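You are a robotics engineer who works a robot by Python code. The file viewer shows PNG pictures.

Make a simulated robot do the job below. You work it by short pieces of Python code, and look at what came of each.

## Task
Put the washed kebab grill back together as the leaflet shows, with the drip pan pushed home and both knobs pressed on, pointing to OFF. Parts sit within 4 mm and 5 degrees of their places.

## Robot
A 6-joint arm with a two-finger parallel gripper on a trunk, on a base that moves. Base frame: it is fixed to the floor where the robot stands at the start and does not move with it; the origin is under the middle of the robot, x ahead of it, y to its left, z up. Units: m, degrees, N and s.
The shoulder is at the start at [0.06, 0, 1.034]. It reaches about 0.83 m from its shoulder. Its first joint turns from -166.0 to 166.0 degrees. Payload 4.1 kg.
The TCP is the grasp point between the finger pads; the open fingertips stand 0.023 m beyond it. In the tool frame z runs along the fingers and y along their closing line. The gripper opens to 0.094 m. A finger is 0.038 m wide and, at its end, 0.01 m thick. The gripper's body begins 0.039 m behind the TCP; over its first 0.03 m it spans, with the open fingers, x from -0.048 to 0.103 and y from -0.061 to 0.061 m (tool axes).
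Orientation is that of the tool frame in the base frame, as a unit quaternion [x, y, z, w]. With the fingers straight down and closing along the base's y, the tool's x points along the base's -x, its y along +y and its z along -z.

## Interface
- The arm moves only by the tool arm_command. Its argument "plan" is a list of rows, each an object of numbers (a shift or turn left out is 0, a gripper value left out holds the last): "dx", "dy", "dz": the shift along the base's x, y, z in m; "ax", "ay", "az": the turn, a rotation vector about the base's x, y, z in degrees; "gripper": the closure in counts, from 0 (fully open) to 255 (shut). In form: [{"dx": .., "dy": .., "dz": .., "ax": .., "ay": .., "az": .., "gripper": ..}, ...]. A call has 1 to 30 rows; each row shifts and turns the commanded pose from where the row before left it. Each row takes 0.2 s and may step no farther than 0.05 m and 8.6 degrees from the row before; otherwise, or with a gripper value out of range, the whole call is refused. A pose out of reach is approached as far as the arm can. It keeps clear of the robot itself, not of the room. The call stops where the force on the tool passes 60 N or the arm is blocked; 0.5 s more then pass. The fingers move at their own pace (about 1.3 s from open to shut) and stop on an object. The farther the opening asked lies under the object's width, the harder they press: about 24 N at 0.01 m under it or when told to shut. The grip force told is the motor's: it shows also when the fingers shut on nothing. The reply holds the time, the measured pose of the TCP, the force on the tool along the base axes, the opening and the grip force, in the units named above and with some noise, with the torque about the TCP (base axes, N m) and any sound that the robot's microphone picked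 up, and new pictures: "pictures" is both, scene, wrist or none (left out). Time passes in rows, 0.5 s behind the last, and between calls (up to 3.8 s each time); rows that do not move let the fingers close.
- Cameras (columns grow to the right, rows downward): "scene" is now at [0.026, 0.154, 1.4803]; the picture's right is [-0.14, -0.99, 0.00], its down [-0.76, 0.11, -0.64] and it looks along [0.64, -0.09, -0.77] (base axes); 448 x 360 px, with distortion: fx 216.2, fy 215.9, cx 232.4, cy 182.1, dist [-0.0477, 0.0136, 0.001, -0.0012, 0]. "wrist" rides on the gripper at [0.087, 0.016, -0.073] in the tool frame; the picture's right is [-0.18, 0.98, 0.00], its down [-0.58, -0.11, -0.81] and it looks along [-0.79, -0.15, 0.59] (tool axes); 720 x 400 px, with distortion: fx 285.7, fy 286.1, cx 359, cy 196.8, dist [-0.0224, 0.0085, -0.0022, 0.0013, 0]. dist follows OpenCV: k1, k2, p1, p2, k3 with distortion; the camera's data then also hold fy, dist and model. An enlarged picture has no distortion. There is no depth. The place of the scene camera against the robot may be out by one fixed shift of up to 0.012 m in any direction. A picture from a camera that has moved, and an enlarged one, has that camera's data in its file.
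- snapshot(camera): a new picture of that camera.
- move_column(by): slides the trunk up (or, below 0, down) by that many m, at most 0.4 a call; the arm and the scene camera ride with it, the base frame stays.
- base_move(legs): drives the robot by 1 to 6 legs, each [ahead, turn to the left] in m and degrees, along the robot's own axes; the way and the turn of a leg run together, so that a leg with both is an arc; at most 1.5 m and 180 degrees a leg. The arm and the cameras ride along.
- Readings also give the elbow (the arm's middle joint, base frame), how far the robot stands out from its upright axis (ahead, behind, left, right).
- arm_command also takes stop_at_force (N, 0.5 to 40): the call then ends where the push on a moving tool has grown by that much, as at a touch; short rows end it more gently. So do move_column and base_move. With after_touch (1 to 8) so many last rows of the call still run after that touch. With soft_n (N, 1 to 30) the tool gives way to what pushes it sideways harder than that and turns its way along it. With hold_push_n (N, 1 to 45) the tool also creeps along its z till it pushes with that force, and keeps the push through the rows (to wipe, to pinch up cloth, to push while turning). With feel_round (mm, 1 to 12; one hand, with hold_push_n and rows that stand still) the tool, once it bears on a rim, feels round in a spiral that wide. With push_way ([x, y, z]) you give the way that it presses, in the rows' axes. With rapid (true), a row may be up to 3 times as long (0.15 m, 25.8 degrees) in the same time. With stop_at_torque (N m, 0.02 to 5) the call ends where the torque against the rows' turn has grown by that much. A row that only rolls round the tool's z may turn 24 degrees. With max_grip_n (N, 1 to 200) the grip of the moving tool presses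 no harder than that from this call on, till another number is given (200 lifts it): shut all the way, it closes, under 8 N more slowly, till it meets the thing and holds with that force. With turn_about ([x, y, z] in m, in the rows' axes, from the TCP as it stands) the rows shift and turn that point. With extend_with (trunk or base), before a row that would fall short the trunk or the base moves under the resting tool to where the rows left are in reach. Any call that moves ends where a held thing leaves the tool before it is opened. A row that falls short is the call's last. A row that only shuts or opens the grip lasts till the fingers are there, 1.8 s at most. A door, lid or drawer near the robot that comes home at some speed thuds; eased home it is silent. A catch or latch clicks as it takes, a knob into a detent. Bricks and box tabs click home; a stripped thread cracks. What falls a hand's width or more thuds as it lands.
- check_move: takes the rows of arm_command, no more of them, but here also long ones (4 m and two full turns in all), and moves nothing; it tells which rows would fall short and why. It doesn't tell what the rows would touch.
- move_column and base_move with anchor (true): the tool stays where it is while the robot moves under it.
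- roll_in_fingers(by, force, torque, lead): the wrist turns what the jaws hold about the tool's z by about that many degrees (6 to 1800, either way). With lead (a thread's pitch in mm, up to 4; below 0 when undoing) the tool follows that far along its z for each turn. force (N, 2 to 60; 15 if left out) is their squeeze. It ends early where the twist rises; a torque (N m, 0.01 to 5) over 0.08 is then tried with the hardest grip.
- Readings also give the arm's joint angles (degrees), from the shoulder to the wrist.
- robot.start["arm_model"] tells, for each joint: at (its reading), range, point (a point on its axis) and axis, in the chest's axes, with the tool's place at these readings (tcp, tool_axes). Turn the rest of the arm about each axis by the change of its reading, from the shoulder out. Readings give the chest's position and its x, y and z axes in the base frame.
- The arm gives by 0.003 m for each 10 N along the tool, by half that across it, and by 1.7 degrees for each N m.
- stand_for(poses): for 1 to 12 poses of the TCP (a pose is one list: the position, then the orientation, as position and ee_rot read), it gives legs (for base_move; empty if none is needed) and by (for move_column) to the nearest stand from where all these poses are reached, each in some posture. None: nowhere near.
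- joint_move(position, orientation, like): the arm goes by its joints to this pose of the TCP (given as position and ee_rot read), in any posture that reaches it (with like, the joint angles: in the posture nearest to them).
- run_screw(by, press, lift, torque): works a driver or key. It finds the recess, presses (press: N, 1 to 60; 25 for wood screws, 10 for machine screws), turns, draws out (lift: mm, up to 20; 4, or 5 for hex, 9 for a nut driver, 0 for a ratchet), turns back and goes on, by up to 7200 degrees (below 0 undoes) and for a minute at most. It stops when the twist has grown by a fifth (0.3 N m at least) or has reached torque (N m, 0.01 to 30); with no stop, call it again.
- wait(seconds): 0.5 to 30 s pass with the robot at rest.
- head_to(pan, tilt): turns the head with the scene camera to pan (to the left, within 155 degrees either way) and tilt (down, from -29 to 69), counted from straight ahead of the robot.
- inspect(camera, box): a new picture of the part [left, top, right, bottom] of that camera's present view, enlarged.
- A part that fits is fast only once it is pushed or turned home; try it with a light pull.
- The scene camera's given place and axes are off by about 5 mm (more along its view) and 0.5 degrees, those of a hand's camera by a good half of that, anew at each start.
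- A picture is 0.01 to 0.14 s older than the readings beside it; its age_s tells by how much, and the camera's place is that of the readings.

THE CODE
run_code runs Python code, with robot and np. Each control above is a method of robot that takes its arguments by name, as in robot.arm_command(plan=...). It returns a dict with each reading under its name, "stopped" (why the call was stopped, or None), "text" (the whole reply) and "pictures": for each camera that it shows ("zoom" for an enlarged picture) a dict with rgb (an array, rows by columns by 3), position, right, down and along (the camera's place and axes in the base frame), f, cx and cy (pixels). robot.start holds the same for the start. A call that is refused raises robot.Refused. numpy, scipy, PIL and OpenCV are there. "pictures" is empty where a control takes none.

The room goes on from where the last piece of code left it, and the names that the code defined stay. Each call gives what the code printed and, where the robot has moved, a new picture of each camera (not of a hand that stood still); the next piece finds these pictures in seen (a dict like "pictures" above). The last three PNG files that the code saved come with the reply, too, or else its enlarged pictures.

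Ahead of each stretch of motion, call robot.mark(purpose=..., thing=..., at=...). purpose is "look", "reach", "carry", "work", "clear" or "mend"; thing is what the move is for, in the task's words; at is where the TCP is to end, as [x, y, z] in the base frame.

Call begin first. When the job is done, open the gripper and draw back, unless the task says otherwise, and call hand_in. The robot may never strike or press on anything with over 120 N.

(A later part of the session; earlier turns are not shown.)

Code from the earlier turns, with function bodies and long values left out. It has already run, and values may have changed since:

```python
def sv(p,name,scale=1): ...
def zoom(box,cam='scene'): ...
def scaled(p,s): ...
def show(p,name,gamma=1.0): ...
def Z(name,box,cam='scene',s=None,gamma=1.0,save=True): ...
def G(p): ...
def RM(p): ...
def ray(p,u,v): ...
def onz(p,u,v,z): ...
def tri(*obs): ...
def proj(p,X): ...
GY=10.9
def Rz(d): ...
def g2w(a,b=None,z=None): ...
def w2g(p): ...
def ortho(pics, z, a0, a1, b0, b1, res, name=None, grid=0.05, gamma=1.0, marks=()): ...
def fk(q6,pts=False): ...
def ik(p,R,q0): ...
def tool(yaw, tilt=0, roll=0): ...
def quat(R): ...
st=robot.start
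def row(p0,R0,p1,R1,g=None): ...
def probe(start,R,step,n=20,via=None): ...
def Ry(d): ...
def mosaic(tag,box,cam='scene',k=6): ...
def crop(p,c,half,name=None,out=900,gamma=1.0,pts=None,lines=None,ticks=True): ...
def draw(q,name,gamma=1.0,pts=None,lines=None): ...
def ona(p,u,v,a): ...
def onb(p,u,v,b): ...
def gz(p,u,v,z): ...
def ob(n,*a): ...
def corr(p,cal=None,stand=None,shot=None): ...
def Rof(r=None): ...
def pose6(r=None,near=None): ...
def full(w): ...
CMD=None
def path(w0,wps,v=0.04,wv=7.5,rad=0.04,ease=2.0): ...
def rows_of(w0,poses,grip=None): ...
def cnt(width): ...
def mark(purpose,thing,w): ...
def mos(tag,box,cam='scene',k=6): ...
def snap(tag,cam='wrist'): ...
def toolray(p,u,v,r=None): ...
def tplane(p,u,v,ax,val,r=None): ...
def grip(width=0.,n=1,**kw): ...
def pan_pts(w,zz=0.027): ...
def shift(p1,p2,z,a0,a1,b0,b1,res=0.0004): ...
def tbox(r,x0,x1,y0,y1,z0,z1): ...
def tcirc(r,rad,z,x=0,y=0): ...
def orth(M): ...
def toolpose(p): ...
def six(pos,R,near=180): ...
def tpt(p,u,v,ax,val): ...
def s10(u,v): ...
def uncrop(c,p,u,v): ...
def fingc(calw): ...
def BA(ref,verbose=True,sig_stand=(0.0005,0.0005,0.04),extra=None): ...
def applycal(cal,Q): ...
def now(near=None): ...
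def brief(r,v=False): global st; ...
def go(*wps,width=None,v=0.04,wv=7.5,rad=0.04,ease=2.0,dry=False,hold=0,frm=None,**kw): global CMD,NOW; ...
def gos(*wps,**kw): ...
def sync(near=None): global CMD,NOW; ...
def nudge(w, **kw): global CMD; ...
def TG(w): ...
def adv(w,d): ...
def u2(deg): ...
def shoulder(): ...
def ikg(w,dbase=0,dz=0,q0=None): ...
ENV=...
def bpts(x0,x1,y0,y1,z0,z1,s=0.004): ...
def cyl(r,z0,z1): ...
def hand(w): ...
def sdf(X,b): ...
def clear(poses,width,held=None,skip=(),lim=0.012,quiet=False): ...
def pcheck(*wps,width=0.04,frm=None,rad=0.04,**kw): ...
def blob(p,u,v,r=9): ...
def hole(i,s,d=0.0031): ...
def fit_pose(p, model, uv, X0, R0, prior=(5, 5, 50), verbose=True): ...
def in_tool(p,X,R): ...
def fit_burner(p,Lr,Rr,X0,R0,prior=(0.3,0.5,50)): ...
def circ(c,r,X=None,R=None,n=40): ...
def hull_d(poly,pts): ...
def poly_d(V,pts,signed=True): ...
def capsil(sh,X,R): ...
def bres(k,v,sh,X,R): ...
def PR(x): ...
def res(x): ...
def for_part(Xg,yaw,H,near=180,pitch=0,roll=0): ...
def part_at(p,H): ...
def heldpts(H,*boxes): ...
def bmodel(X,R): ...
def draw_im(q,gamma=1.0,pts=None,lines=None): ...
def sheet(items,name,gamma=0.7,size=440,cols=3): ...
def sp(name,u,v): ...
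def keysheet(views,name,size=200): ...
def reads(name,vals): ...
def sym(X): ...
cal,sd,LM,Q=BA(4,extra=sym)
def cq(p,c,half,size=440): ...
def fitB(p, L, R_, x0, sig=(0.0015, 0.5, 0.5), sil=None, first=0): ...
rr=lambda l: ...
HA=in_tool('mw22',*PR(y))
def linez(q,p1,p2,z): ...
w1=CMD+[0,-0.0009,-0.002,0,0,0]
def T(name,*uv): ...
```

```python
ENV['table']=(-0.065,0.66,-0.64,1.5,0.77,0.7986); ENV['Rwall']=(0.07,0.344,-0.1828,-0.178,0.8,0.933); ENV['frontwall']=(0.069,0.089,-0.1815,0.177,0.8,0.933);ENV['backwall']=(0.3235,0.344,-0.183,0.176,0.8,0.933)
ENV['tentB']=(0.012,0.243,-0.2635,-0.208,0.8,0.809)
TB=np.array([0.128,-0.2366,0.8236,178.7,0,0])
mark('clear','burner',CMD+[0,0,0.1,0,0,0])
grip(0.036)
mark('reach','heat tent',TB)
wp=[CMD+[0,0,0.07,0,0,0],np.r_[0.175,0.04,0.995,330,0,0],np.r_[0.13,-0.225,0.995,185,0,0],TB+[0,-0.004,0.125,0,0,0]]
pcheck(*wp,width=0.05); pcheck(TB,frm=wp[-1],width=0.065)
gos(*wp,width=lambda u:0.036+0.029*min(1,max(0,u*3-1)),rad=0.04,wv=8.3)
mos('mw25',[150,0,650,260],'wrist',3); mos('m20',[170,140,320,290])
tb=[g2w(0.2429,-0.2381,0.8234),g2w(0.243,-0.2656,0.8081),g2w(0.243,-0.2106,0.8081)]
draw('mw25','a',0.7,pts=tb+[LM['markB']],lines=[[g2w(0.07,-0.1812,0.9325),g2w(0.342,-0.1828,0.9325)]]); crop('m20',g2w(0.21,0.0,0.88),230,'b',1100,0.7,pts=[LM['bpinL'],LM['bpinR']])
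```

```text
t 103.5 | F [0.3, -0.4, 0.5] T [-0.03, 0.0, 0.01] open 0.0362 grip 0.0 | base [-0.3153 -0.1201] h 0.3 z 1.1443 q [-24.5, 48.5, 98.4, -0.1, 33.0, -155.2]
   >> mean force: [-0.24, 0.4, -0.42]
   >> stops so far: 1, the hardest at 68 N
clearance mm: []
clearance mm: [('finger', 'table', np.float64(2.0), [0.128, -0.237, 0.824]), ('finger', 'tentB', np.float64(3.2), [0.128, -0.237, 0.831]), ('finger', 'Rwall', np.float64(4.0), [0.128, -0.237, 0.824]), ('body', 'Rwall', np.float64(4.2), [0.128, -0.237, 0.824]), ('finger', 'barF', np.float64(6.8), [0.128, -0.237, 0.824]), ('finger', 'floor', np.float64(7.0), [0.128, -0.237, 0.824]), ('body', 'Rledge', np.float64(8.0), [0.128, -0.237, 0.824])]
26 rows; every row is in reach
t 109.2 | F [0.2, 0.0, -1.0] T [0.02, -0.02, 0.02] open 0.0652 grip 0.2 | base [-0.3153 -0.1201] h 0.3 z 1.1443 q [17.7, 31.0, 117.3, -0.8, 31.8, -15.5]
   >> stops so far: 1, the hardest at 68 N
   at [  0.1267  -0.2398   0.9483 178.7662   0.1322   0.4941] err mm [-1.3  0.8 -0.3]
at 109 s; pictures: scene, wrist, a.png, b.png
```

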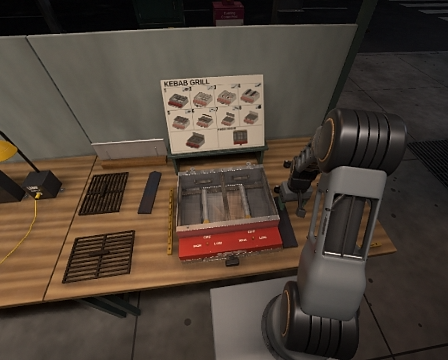

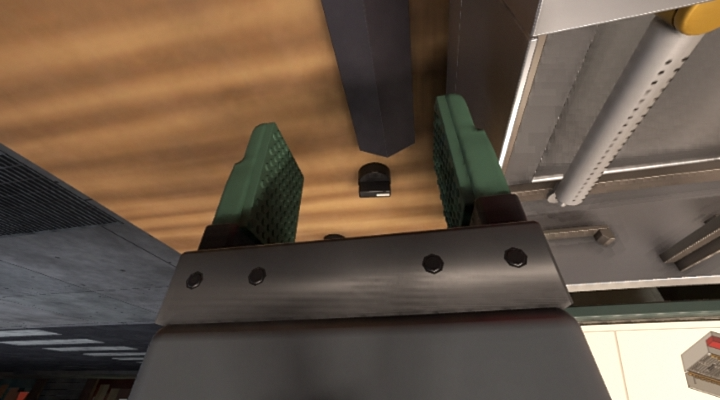

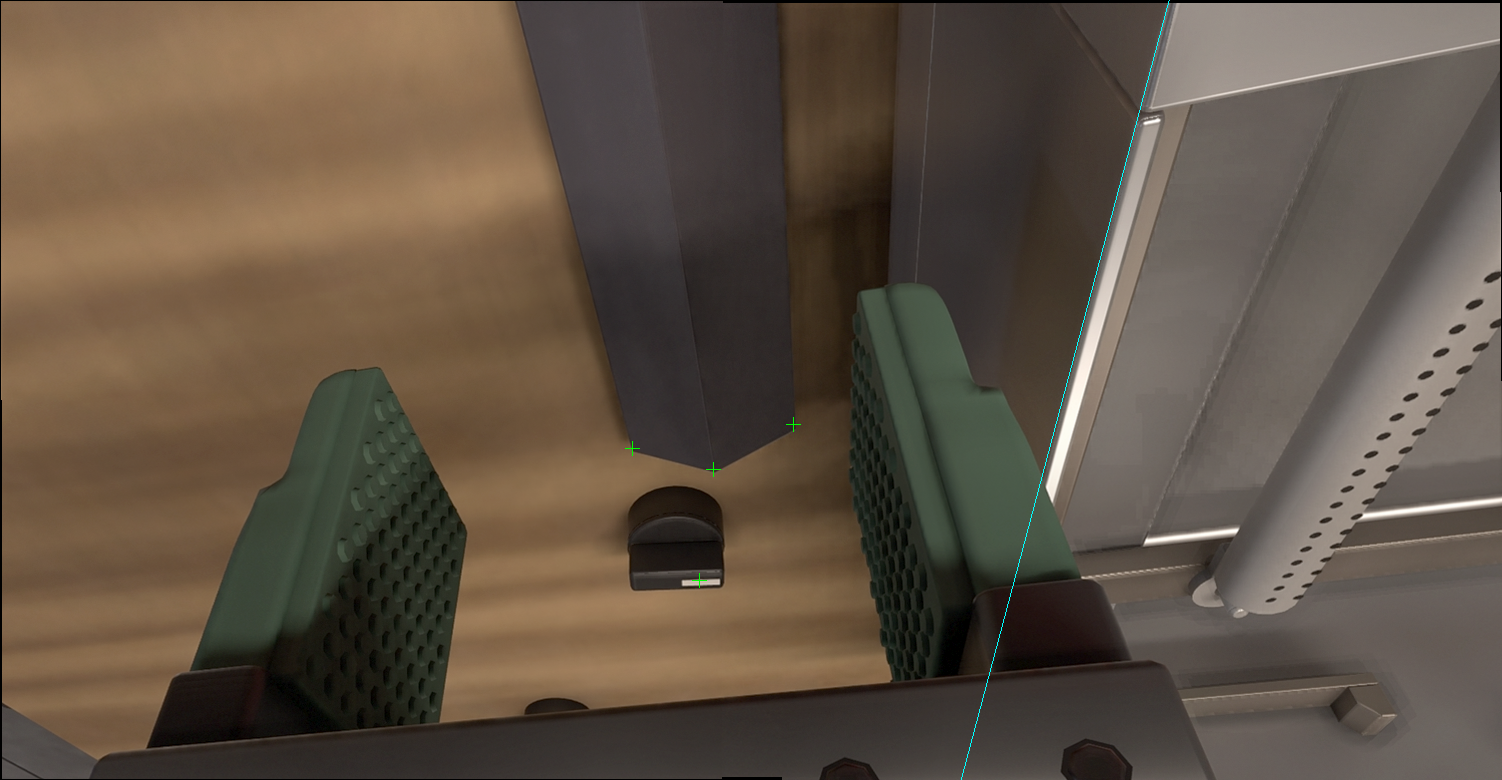

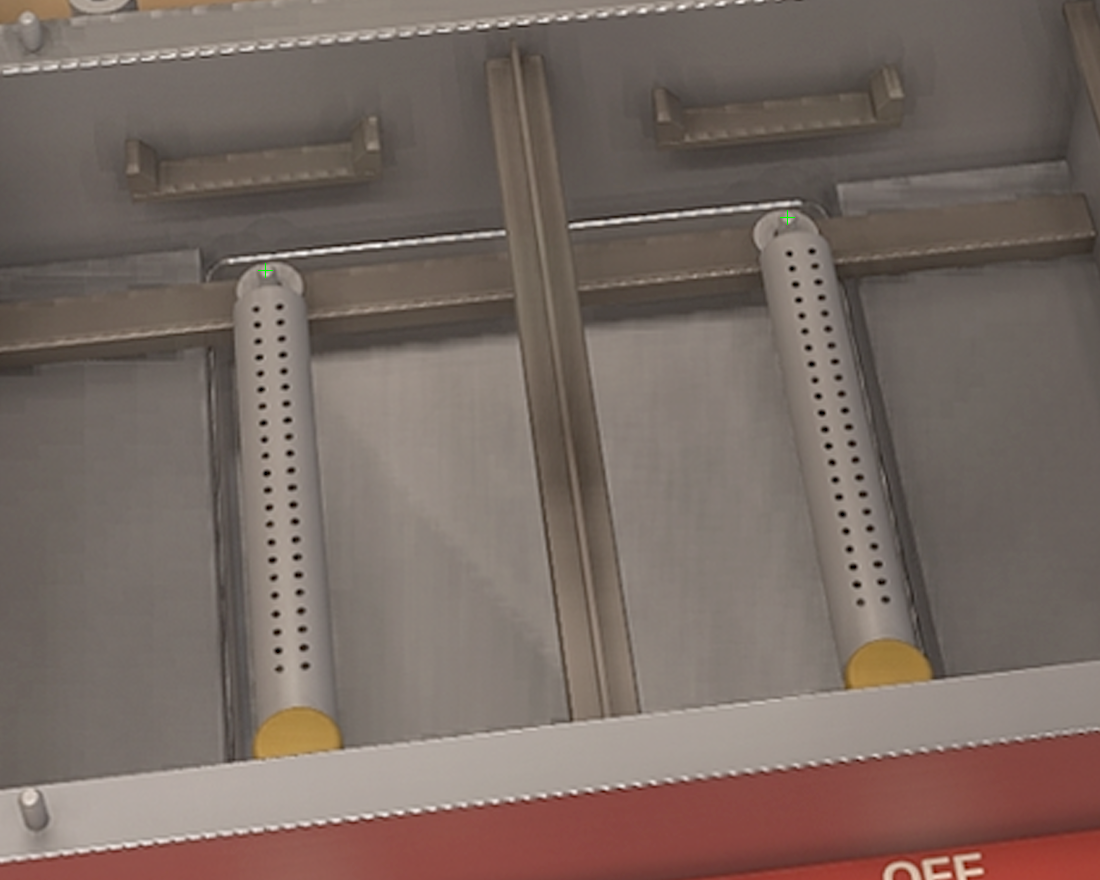

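```python
off=NOW-CMD; off[3:]=0
CMD=CMD+off
go(TB+[0,-0.001,0.08,0,0,0],TB+[0,-0.0005,0.02,0,0,0],TB+[0,0,-0.0005,0,0,0],v=0.015,rad=0.01,ease=0,stop_at_force=5)
mos('mw26',[150,0,650,260],'wrist',3); draw('mw26','a',0.6)
```

```text
t 114.7 | F [-0.9, -0.7, 0.8] T [0.12, -0.05, -0.01] open 0.0652 grip 0.1 | base [-0.3153 -0.1201] h 0.3 z 1.1443 q [17.1, 51.3, 111.4, -1.0, 17.4, -14.6]
   >> stops so far: 1, the hardest at 68 N
   at [  0.1289  -0.2345   0.8225 178.6971   0.1112   0.1878] err mm [ 0.9  2.1 -0.6]
at 115 s; pictures: scene, wrist, a.png
```

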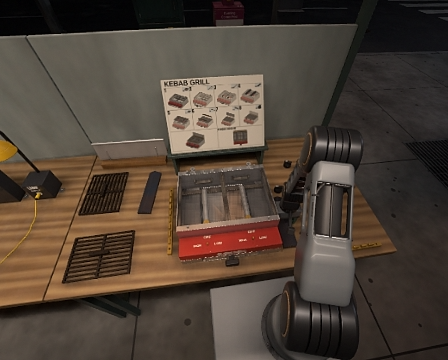

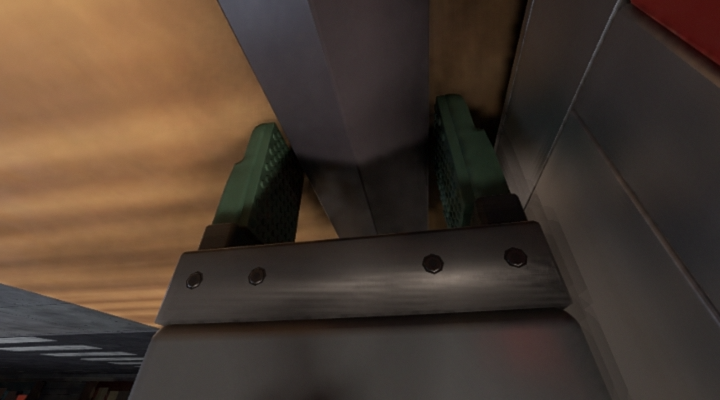

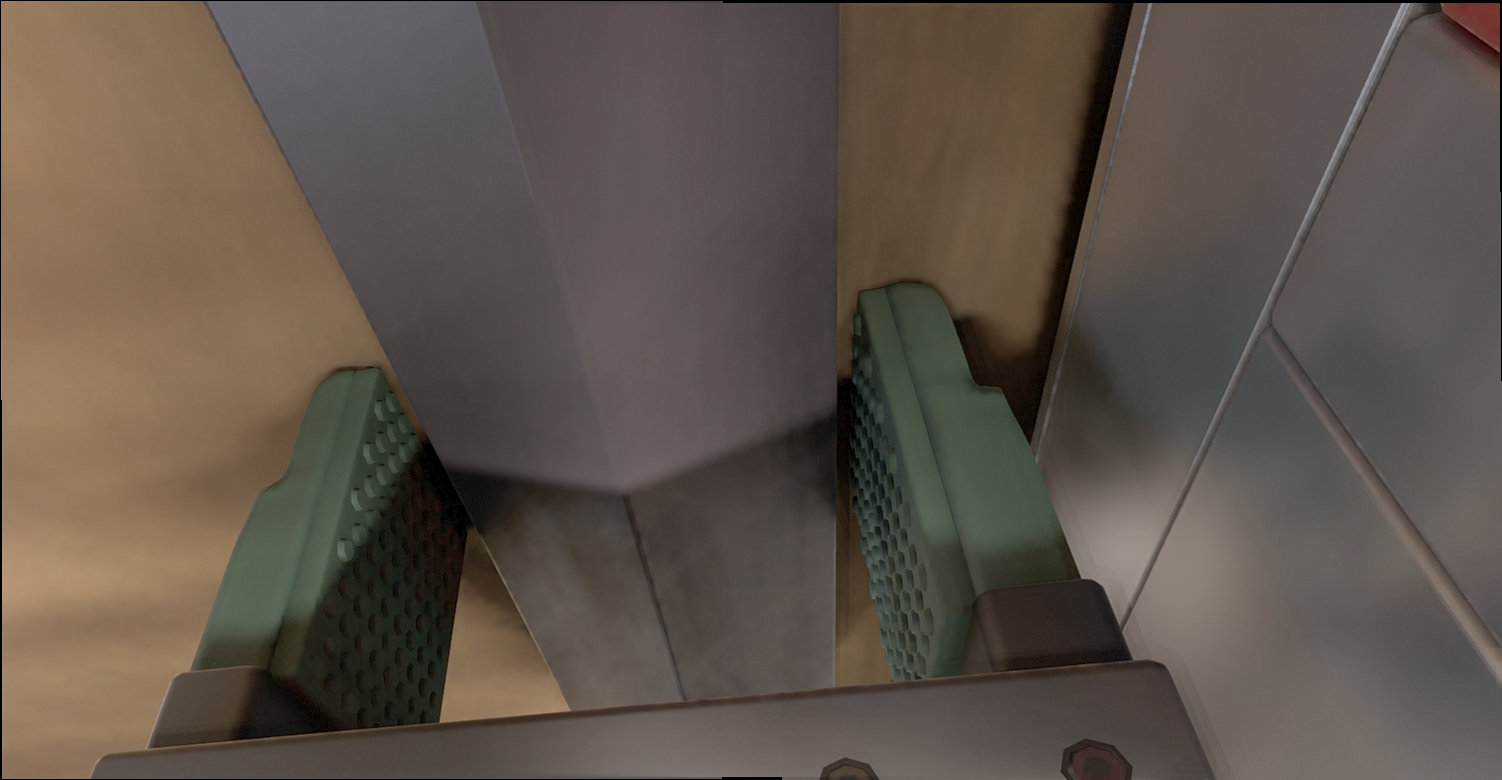

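```python
grip(0.); snap('w')
HT=in_tool('w',g2w(0.128,NOW[1],0.7986),Rz(GY+NOW[3]-180)); print(HT[0])
TENT=[(-.115,.115,-.0275,.0275,0,.01),(-.115,.115,-.004,.004,.01,.0245)]
SEAT=for_part((0.2062,-0.0825,0.8877),-0.1,HT); print(SEAT)
mark('carry','heat tent',SEAT)
ENV.pop('tentB')
wp=[CMD+[0,-0.007,0.04,0,0,0],np.r_[0.135,-0.245,0.99,179,0,0],SEAT+[0,0,0.085,0,0,0],SEAT+[0,0,0.052,0,0,0]]
pcheck(*wp,width=0.055,held=heldpts(HT,*TENT),rad=0.025)
gos(*wp,v=0.03,rad=0.025,hold=2)
mos('mw27',[0,0,720,260],'wrist',3); mos('m21',[200,140,320,260])
pa=part_at('mw27',HT); print(pa); X,R=PR(pa)
def tent_lines(X,R): return [np.array([[a,b,z] for b,z in ((-.0275,0),(-.0275,.01),(0,.0245),(.0275,.01),(.0275,0),(-.0275,0))])@R.T+X for a in (-.115,.115)]
show(crop('mw27',(1080,390),(1100,400),None,1600),'a',0.7); crop('m21',g2w(0.2,-0.0825,0.95),210,'b',1100,0.6,lines=tent_lines(X,R))
```

```text
t 116.0 | F [0.3, -0.7, 0.0] T [-0.02, 0.04, -0.01] open 0.0554 grip 23.8 | base [-0.3153 -0.1201] h 0.3 z 1.1442 q [17.2, 51.3, 111.4, -0.8, 17.4, -14.9]
   >> mean force: [-0.15, 0.12, 0.56]
   >> stops so far: 1, the hardest at 68 N
[ 0.0009 -0.      0.0239]
[  0.2072  -0.0824   0.9116 179.9355   0.0896   0.1121]
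clearance mm: [('body', 'Rwall', np.float64(5.6), [0.128, -0.238, 0.831]), ('held', 'frontwall', np.float64(7.0), [0.207, -0.082, 0.964]), ('held', 'backwall', np.float64(7.1), [0.207, -0.082, 0.964]), ('held', 'table', np.float64(8.1), [0.128, -0.238, 0.831]), ('finger', 'table', np.float64(9.2), [0.128, -0.238, 0.831]), ('body', 'Rledge', np.float64(9.4), [0.128, -0.238, 0.831]), ('finger', 'Rwall', np.float64(10.4), [0.128, -0.238, 0.831])]
17 rows; every row is in reach
t 119.4 | F [0.0, 0.2, -1.8] T [0.0, 0.0, 0.01] open 0.0554 grip 24.3 | base [-0.3153 -0.1201] h 0.3 z 1.1442 q [-4.4, 37.0, 102.2, -0.6, 41.0, 5.0]
   >> mean force: [-0.16, -0.01, -2.45]
   >> stops so far: 1, the hardest at 68 N
   at [  0.208   -0.0814   0.9617 180.1749   0.2425   0.4666] err mm [ 0.9  1.  -1.9]
[ 0.207  -0.0816  0.9378  0.1399  0.1527 -0.3545]
at 119 s; pictures: scene, wrist, a.png, b.png
```

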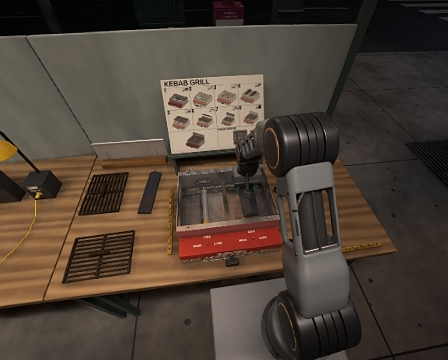

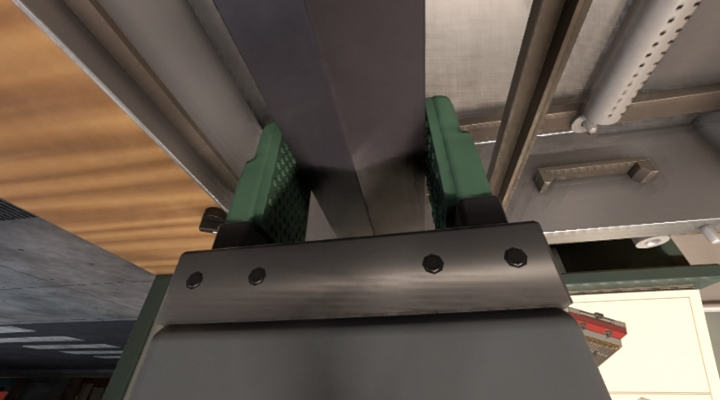

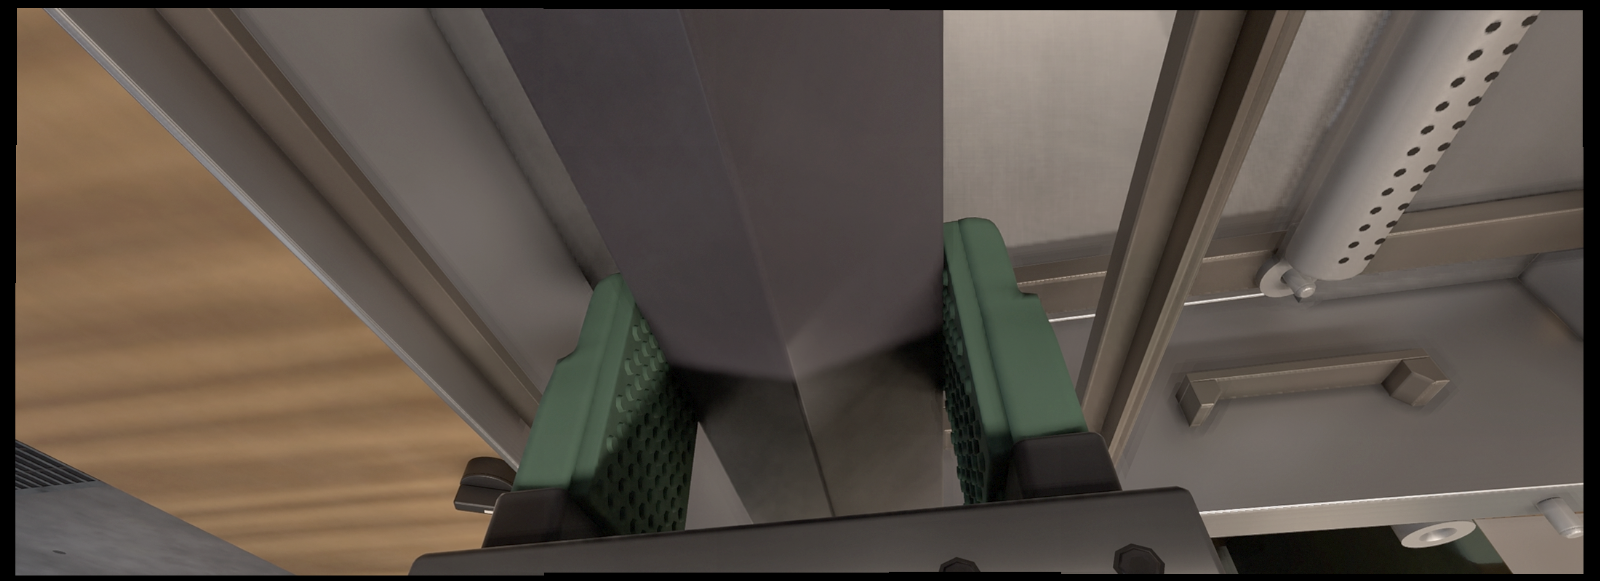

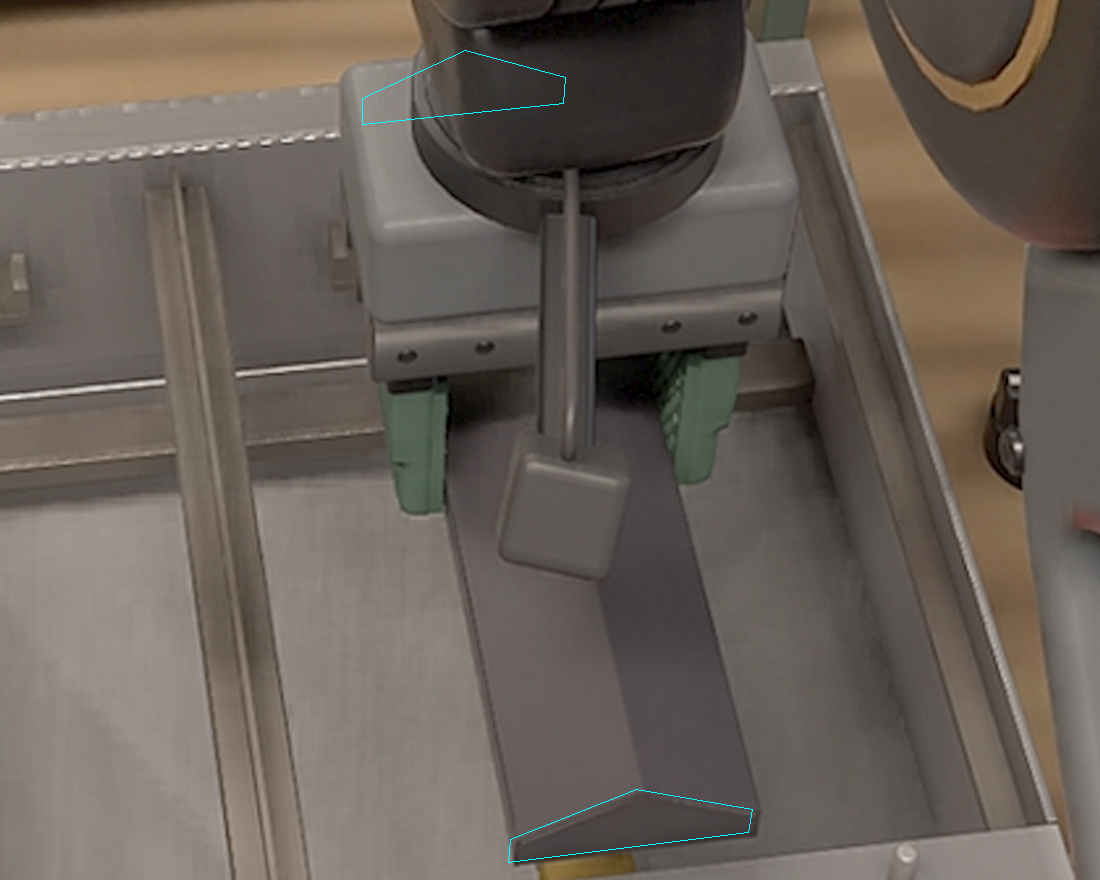

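```python
go(CMD+[-0.0002,0,-0.054,-0.1,0,0],v=0.005,ease=0,stop_at_force=4)
snap('w'); print(part_at('w',HT))
```

```text
t 122.1 | F [0.2, -0.1, -1.0] T [0.04, 0.02, -0.01] open 0.0554 grip 24.2 | base [-0.3153 -0.1201] h 0.3 z 1.1442 q [-4.3, 42.6, 101.7, -0.6, 35.9, 5.0]
   >> stops so far: 1, the hardest at 68 N
   >> stopped in row 11: the force on the tool changed by as much as was asked; the commanded pose now lies on the row's line, as far along as the tool got
   at [  0.2076  -0.0822   0.9187 180.0516   0.2243   0.4812] err mm [0.6 0.2 9.1]
[ 0.2066 -0.0824  0.8948  0.0167  0.1345 -0.3691]
at 122 s; pictures: scene, wrist
```

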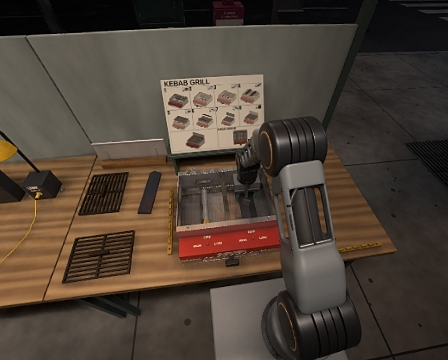

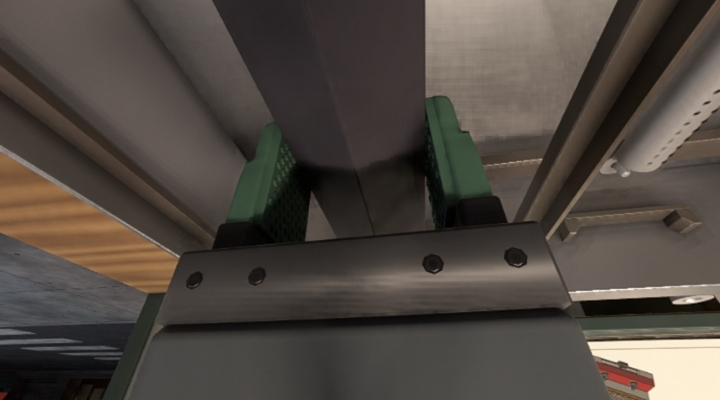

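```python
mos('mw28',[0,0,720,260],'wrist',3); mos('m22',[200,140,320,260])
pa=part_at('mw28',HT); X,R=PR(pa)
def brk(b): return [[g2w(a,b+y,z) for y,z in ((-.036,.8975),(-.0295,.8877),(.0295,.8877),(.036,.8975))] for a in (0.3102,0.1022)]
draw(crop('mw28',(1080,390),(1100,400),None,1800),'a',0.6,lines=brk(0.0775),pts=[LM['bpinL'],LM['sockL']]); crop('m22',g2w(0.2,-0.0825,0.9),210,'b',1100,0.6,lines=tent_lines(X,R)+brk(-0.0825))
r=robot.wait(seconds=1.0); print(r['text'][:400])
draw(crop('mw23',(1800,600),(330,200),None,1100),'c',0.6,lines=brk(-0.0825+0.003))
```

```text
clock: 123.1
position: [0.7639, -0.2149, 0.9188]
ee_rot: [-0.095, 0.995, -0.003, -0.001]
contact_force: [-0.1, 0.2, -1.7]
mean force: [-0.15, -0.04, -2.22]
wrist_torque: [0.0, 0.01, 0.01]
opening: 0.0554
grip_force: 24.2
joint angles: [-4.4, 42.6, 0.0, 101.7, -0.6, 35.9, 5.0]
elbow: [0.5441, -0.2741, 1.3496]
trunk travel left (down, up): [-0.574, 0.016]
robot x, y, heading: [0.2565, -0.3509, 11.2]
at 123 s; pictures: scene, wrist, a.png, b.png, c.png
```

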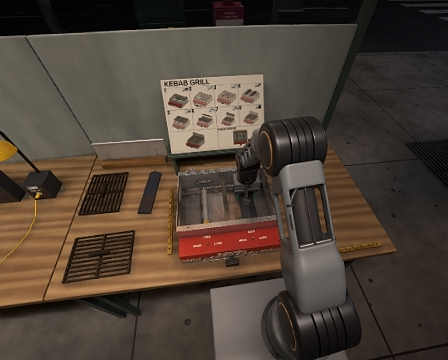

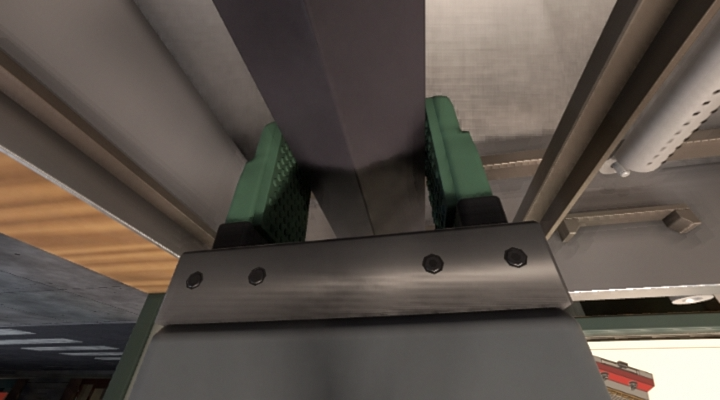

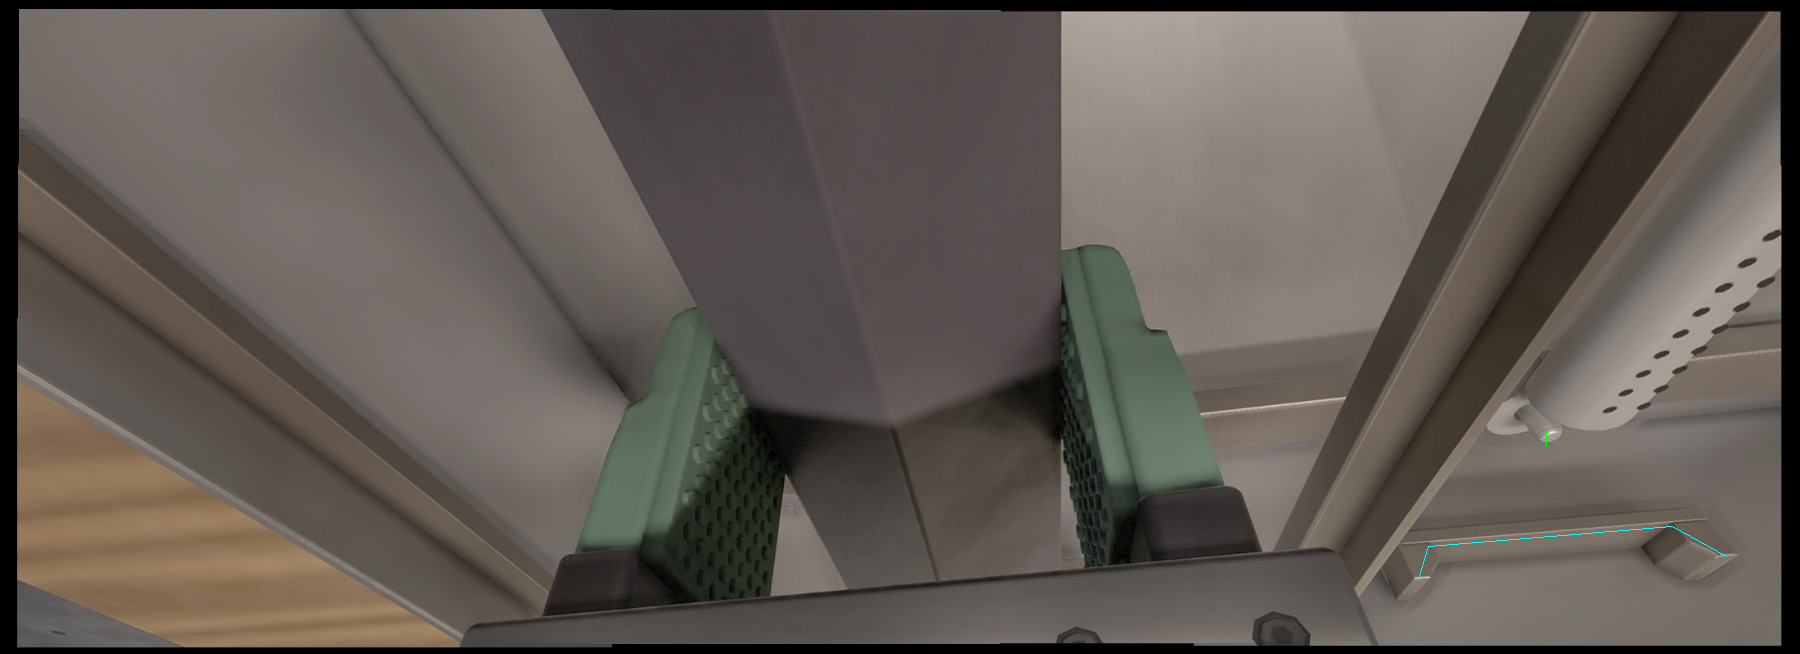

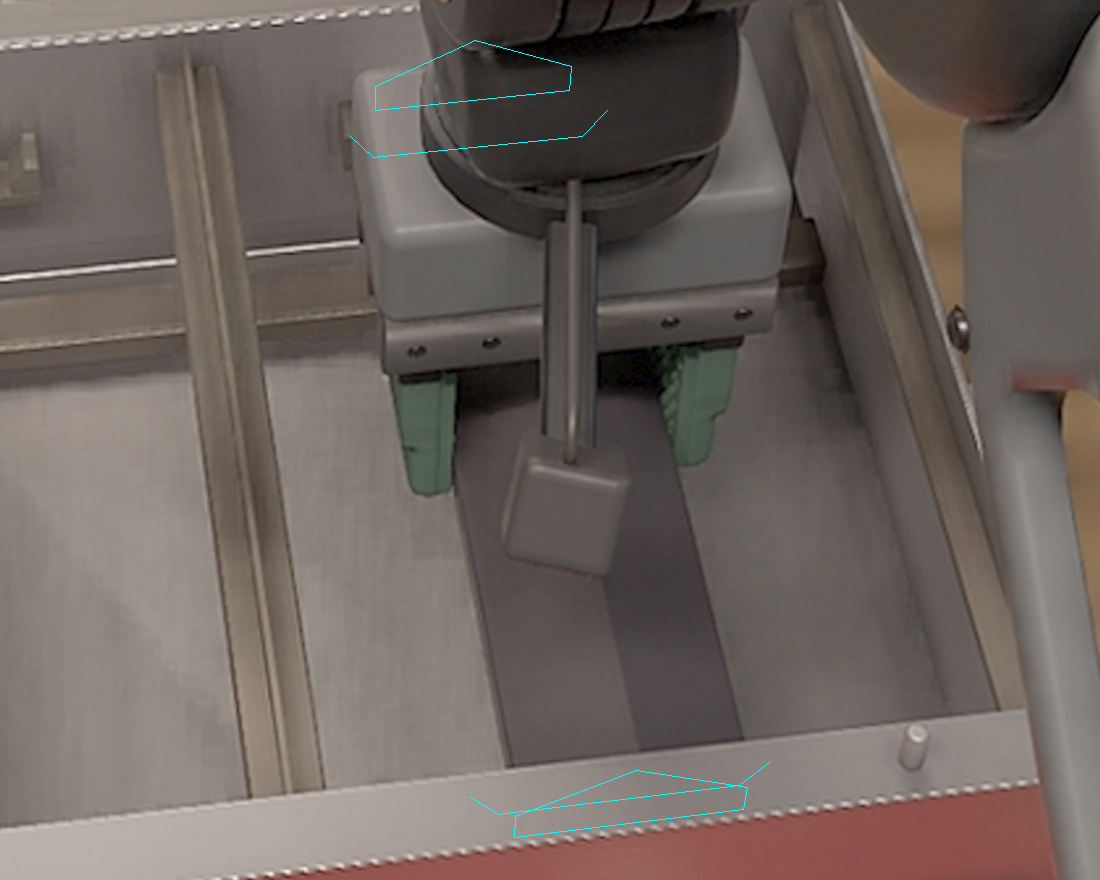

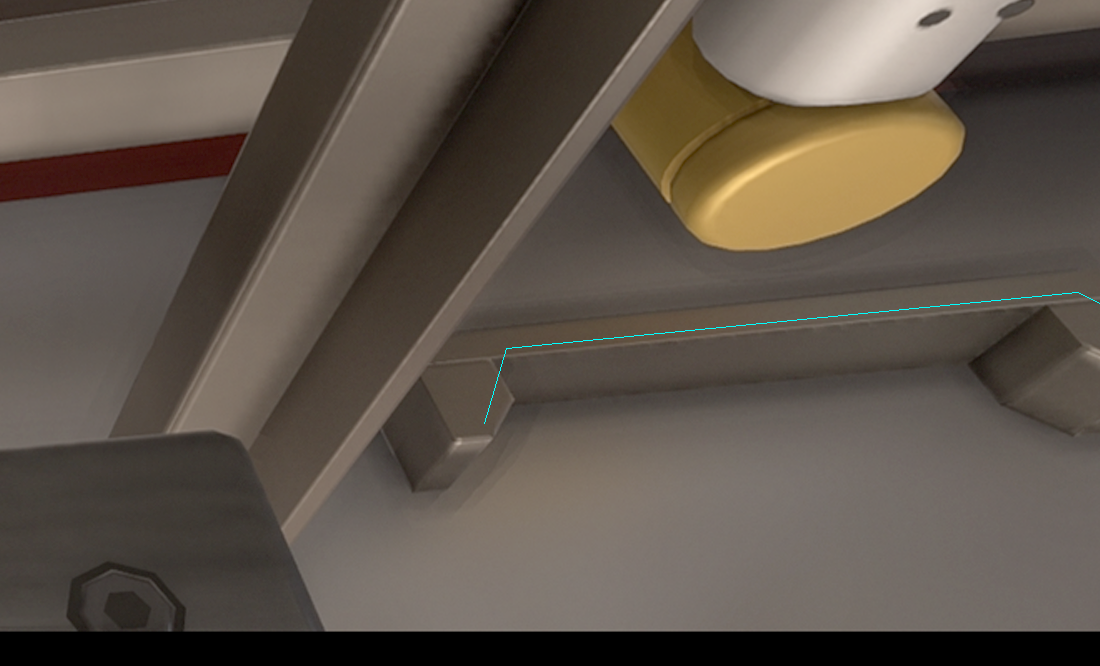

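```python
qa=crop('mw28',(1080,390),(1100,400),None,1800); qb=crop('m22',g2w(0.2,-0.0825,0.9),210,None,1100)
z0=pa[2]
print('wrist R edge',*linez(qa,(541,10),(847,588),z0+0.01)); print('wrist L edge',*linez(qa,(1061,12),(1061,565),z0+0.01)); print('ridge',*linez(qa,(771,12),(938,580),z0+0.0245))
print('scene R edge',*linez(qb,(743,740),(681,475),z0+0.01)); print('scene L bottom',*linez(qb,(510,767),(457,500),z0)); print('scene ridge',*linez(qb,(639,750),(603,580),z0+0.0245))
print('bpinL',gz(qa,1549,436,0.8683),w2g(LM['bpinL']),'rim R',*linez(qa,(18,378),(462,636),0.9325))
print(st['elbow'],w2g(st['elbow']))
```

```text
wrist R edge [ 0.1424 -0.1105  0.9048] [ 0.276  -0.1101  0.9048] 0.15
wrist L edge [ 0.1528 -0.055   0.9048] [ 0.2732 -0.0552  0.9048] -0.06
ridge [ 0.1427 -0.0825  0.9193] [ 0.2495 -0.0826  0.9193] -0.06
scene R edge [ 0.1046 -0.1117  0.9048] [ 0.1816 -0.1124  0.9048] -0.53
scene L bottom [ 0.1105 -0.0572  0.8948] [ 0.1884 -0.0568  0.8948] 0.3
scene ridge [ 0.097  -0.0841  0.9193] [ 0.1441 -0.0845  0.9193] -0.47
bpinL [0.2903 0.0774 0.8683] [0.2917 0.0774 0.8683] rim R [ 0.1586 -0.1803  0.9325] [ 0.2329 -0.1783  0.9325] 1.55
[0.5441, -0.2741, 1.3496] [-0.0184 -0.0991  1.3496]
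at 123 s; pictures: none, as the robot has not moved
```

```python
w1=CMD+[0,0.0015,0,0,0,0]
go(w1,w1+[0,0,-0.010,0,0,0],v=0.002,rad=0.001,ease=0,stop_at_force=4)
snap('w'); print(part_at('w',HT))
```

```text
t 125.0 | F [-0.3, -0.4, -1.5] T [0.02, -0.08, 0.03] open 0.0554 grip 23.9 | base [-0.3153 -0.1201] h 0.3 z 1.1442 q [-4.6, 43.4, 101.6, -0.6, 35.1, 5.3]
   >> stops so far: 1, the hardest at 68 N
   >> stopped in row 6: the force on the tool changed by as much as was asked; the commanded pose now lies on the row's line, as far along as the tool got
   at [  0.2093  -0.0808   0.9135 180.2078   0.0983   0.4407] err mm [ 1.7 -0.1  4.8]
[ 0.2084 -0.081   0.8896  0.1728  0.0085 -0.3285]
at 125 s; pictures: scene, wrist
```

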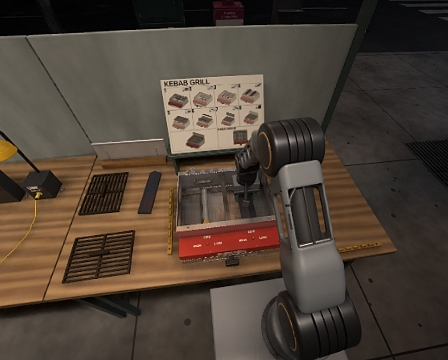

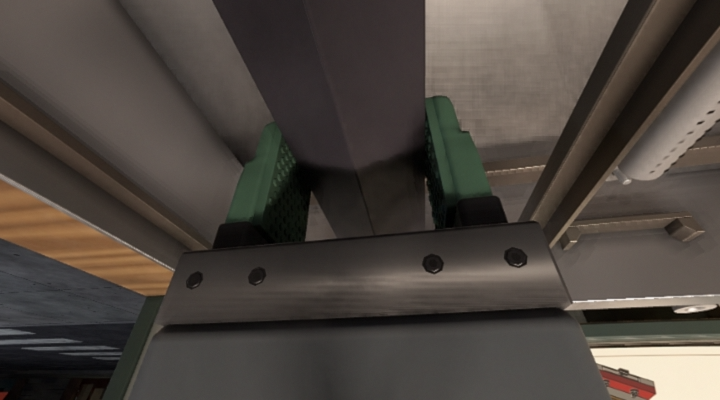

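```python
ENV['tentR']=(0.09,0.322,-0.11,-0.055,0.887,0.898);ENV['tentRr']=(0.09,0.322,-0.088,-0.077,0.887,0.913)
mark('clear','heat tent',CMD+[0,0,0.1,0,0,0])
grip(0.072)
go(CMD+[0,0,0.06,0,0,0],np.r_[0.19,-0.07,1.02,176,0,0],v=0.035,rad=0.03)
mos('mw29',[0,0,720,260],'wrist',3)
X,R=PR(np.array([0.2062,-0.0825,0.8877,-0.1,0,0]))
draw(crop('mw29',(1080,390),(1100,400),None,1600),'a',0.6,lines=tent_lines(X,R))
```

```text
t 125.7 | F [0.1, 0.3, -0.2] T [-0.01, -0.02, 0.02] open 0.0716 grip 0.0 | base [-0.3153 -0.1201] h 0.3 z 1.1443 q [-4.5, 43.4, 101.6, -0.6, 35.1, 5.1]
   >> mean force: [0.19, 0.19, -0.37]
   >> stops so far: 1, the hardest at 68 N
t 127.4 | F [-0.7, -0.4, 0.1] T [0.01, 0.02, -0.01] open 0.0716 grip 0.0 | base [-0.3153 -0.1201] h 0.3 z 1.1442 q [-6.0, 27.3, 106.3, 0.0, 46.5, 10.3]
   >> stops so far: 1, the hardest at 68 N
   at [  0.1874  -0.0705   1.021  175.9116   0.035    0.1061] err mm [-2.6 -0.5  1. ]
at 127 s; pictures: scene, wrist, a.png
```

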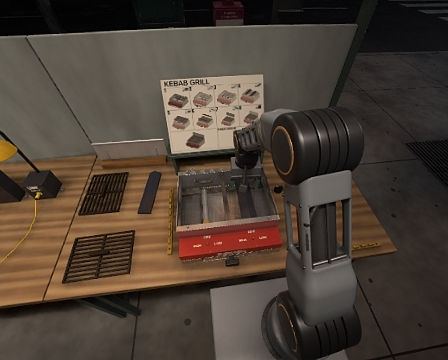

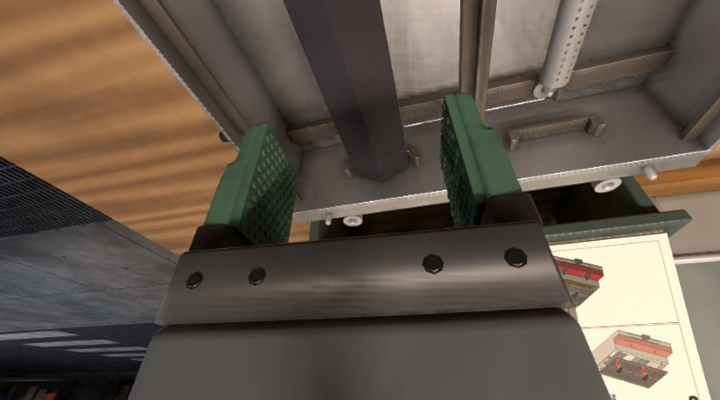

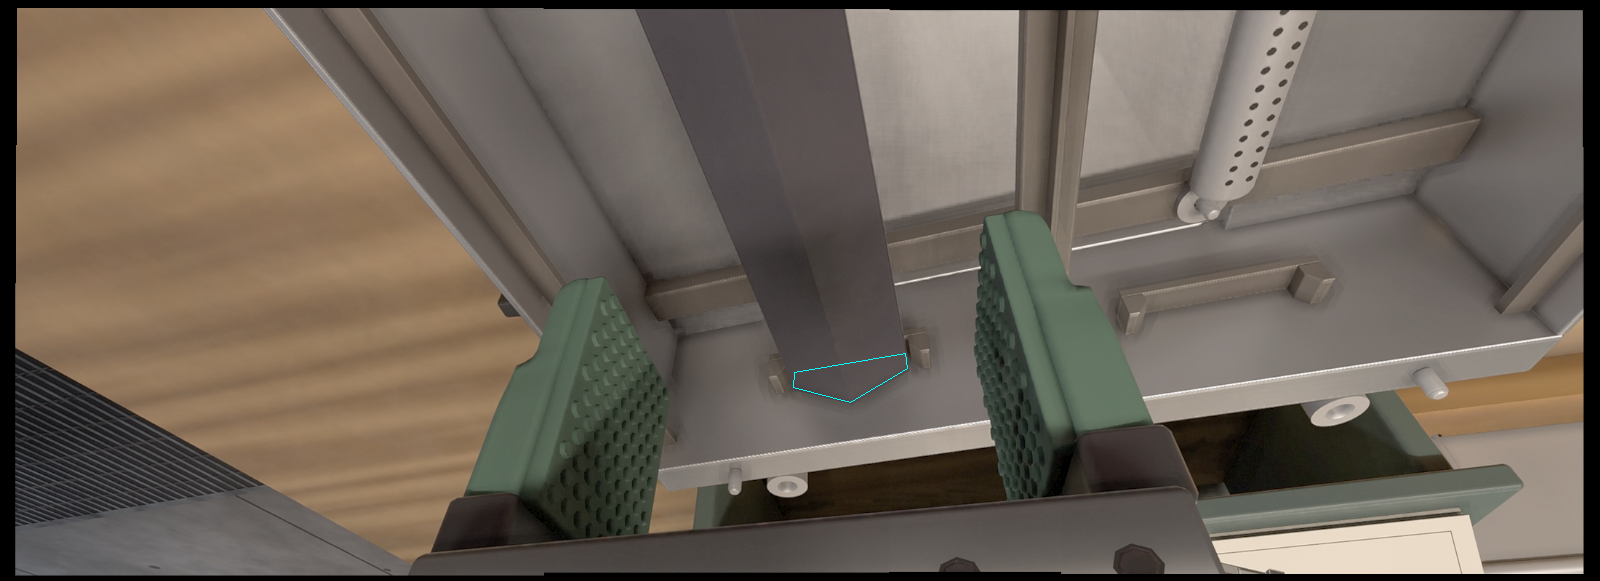

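```python
gd=g2w(0.545,0.425,0.9)
sheet([('m0',gd,230,None,None),('m1',gd,270,None,None)],'a',0.7,900,2)
sheet([('m0',g2w(0.38,0.538,0.81),150,None,None),('m1',g2w(0.38,0.538,0.81),180,None,None)],'b',0.45,900,2)
sheet([('m0',g2w(0.076,0.483,0.81),215,None,None),('m1',g2w(0.076,0.483,0.81),250,None,None)],'c',0.45,900,2)
```

```text
at 127 s; pictures: a.png, b.png, c.png
```

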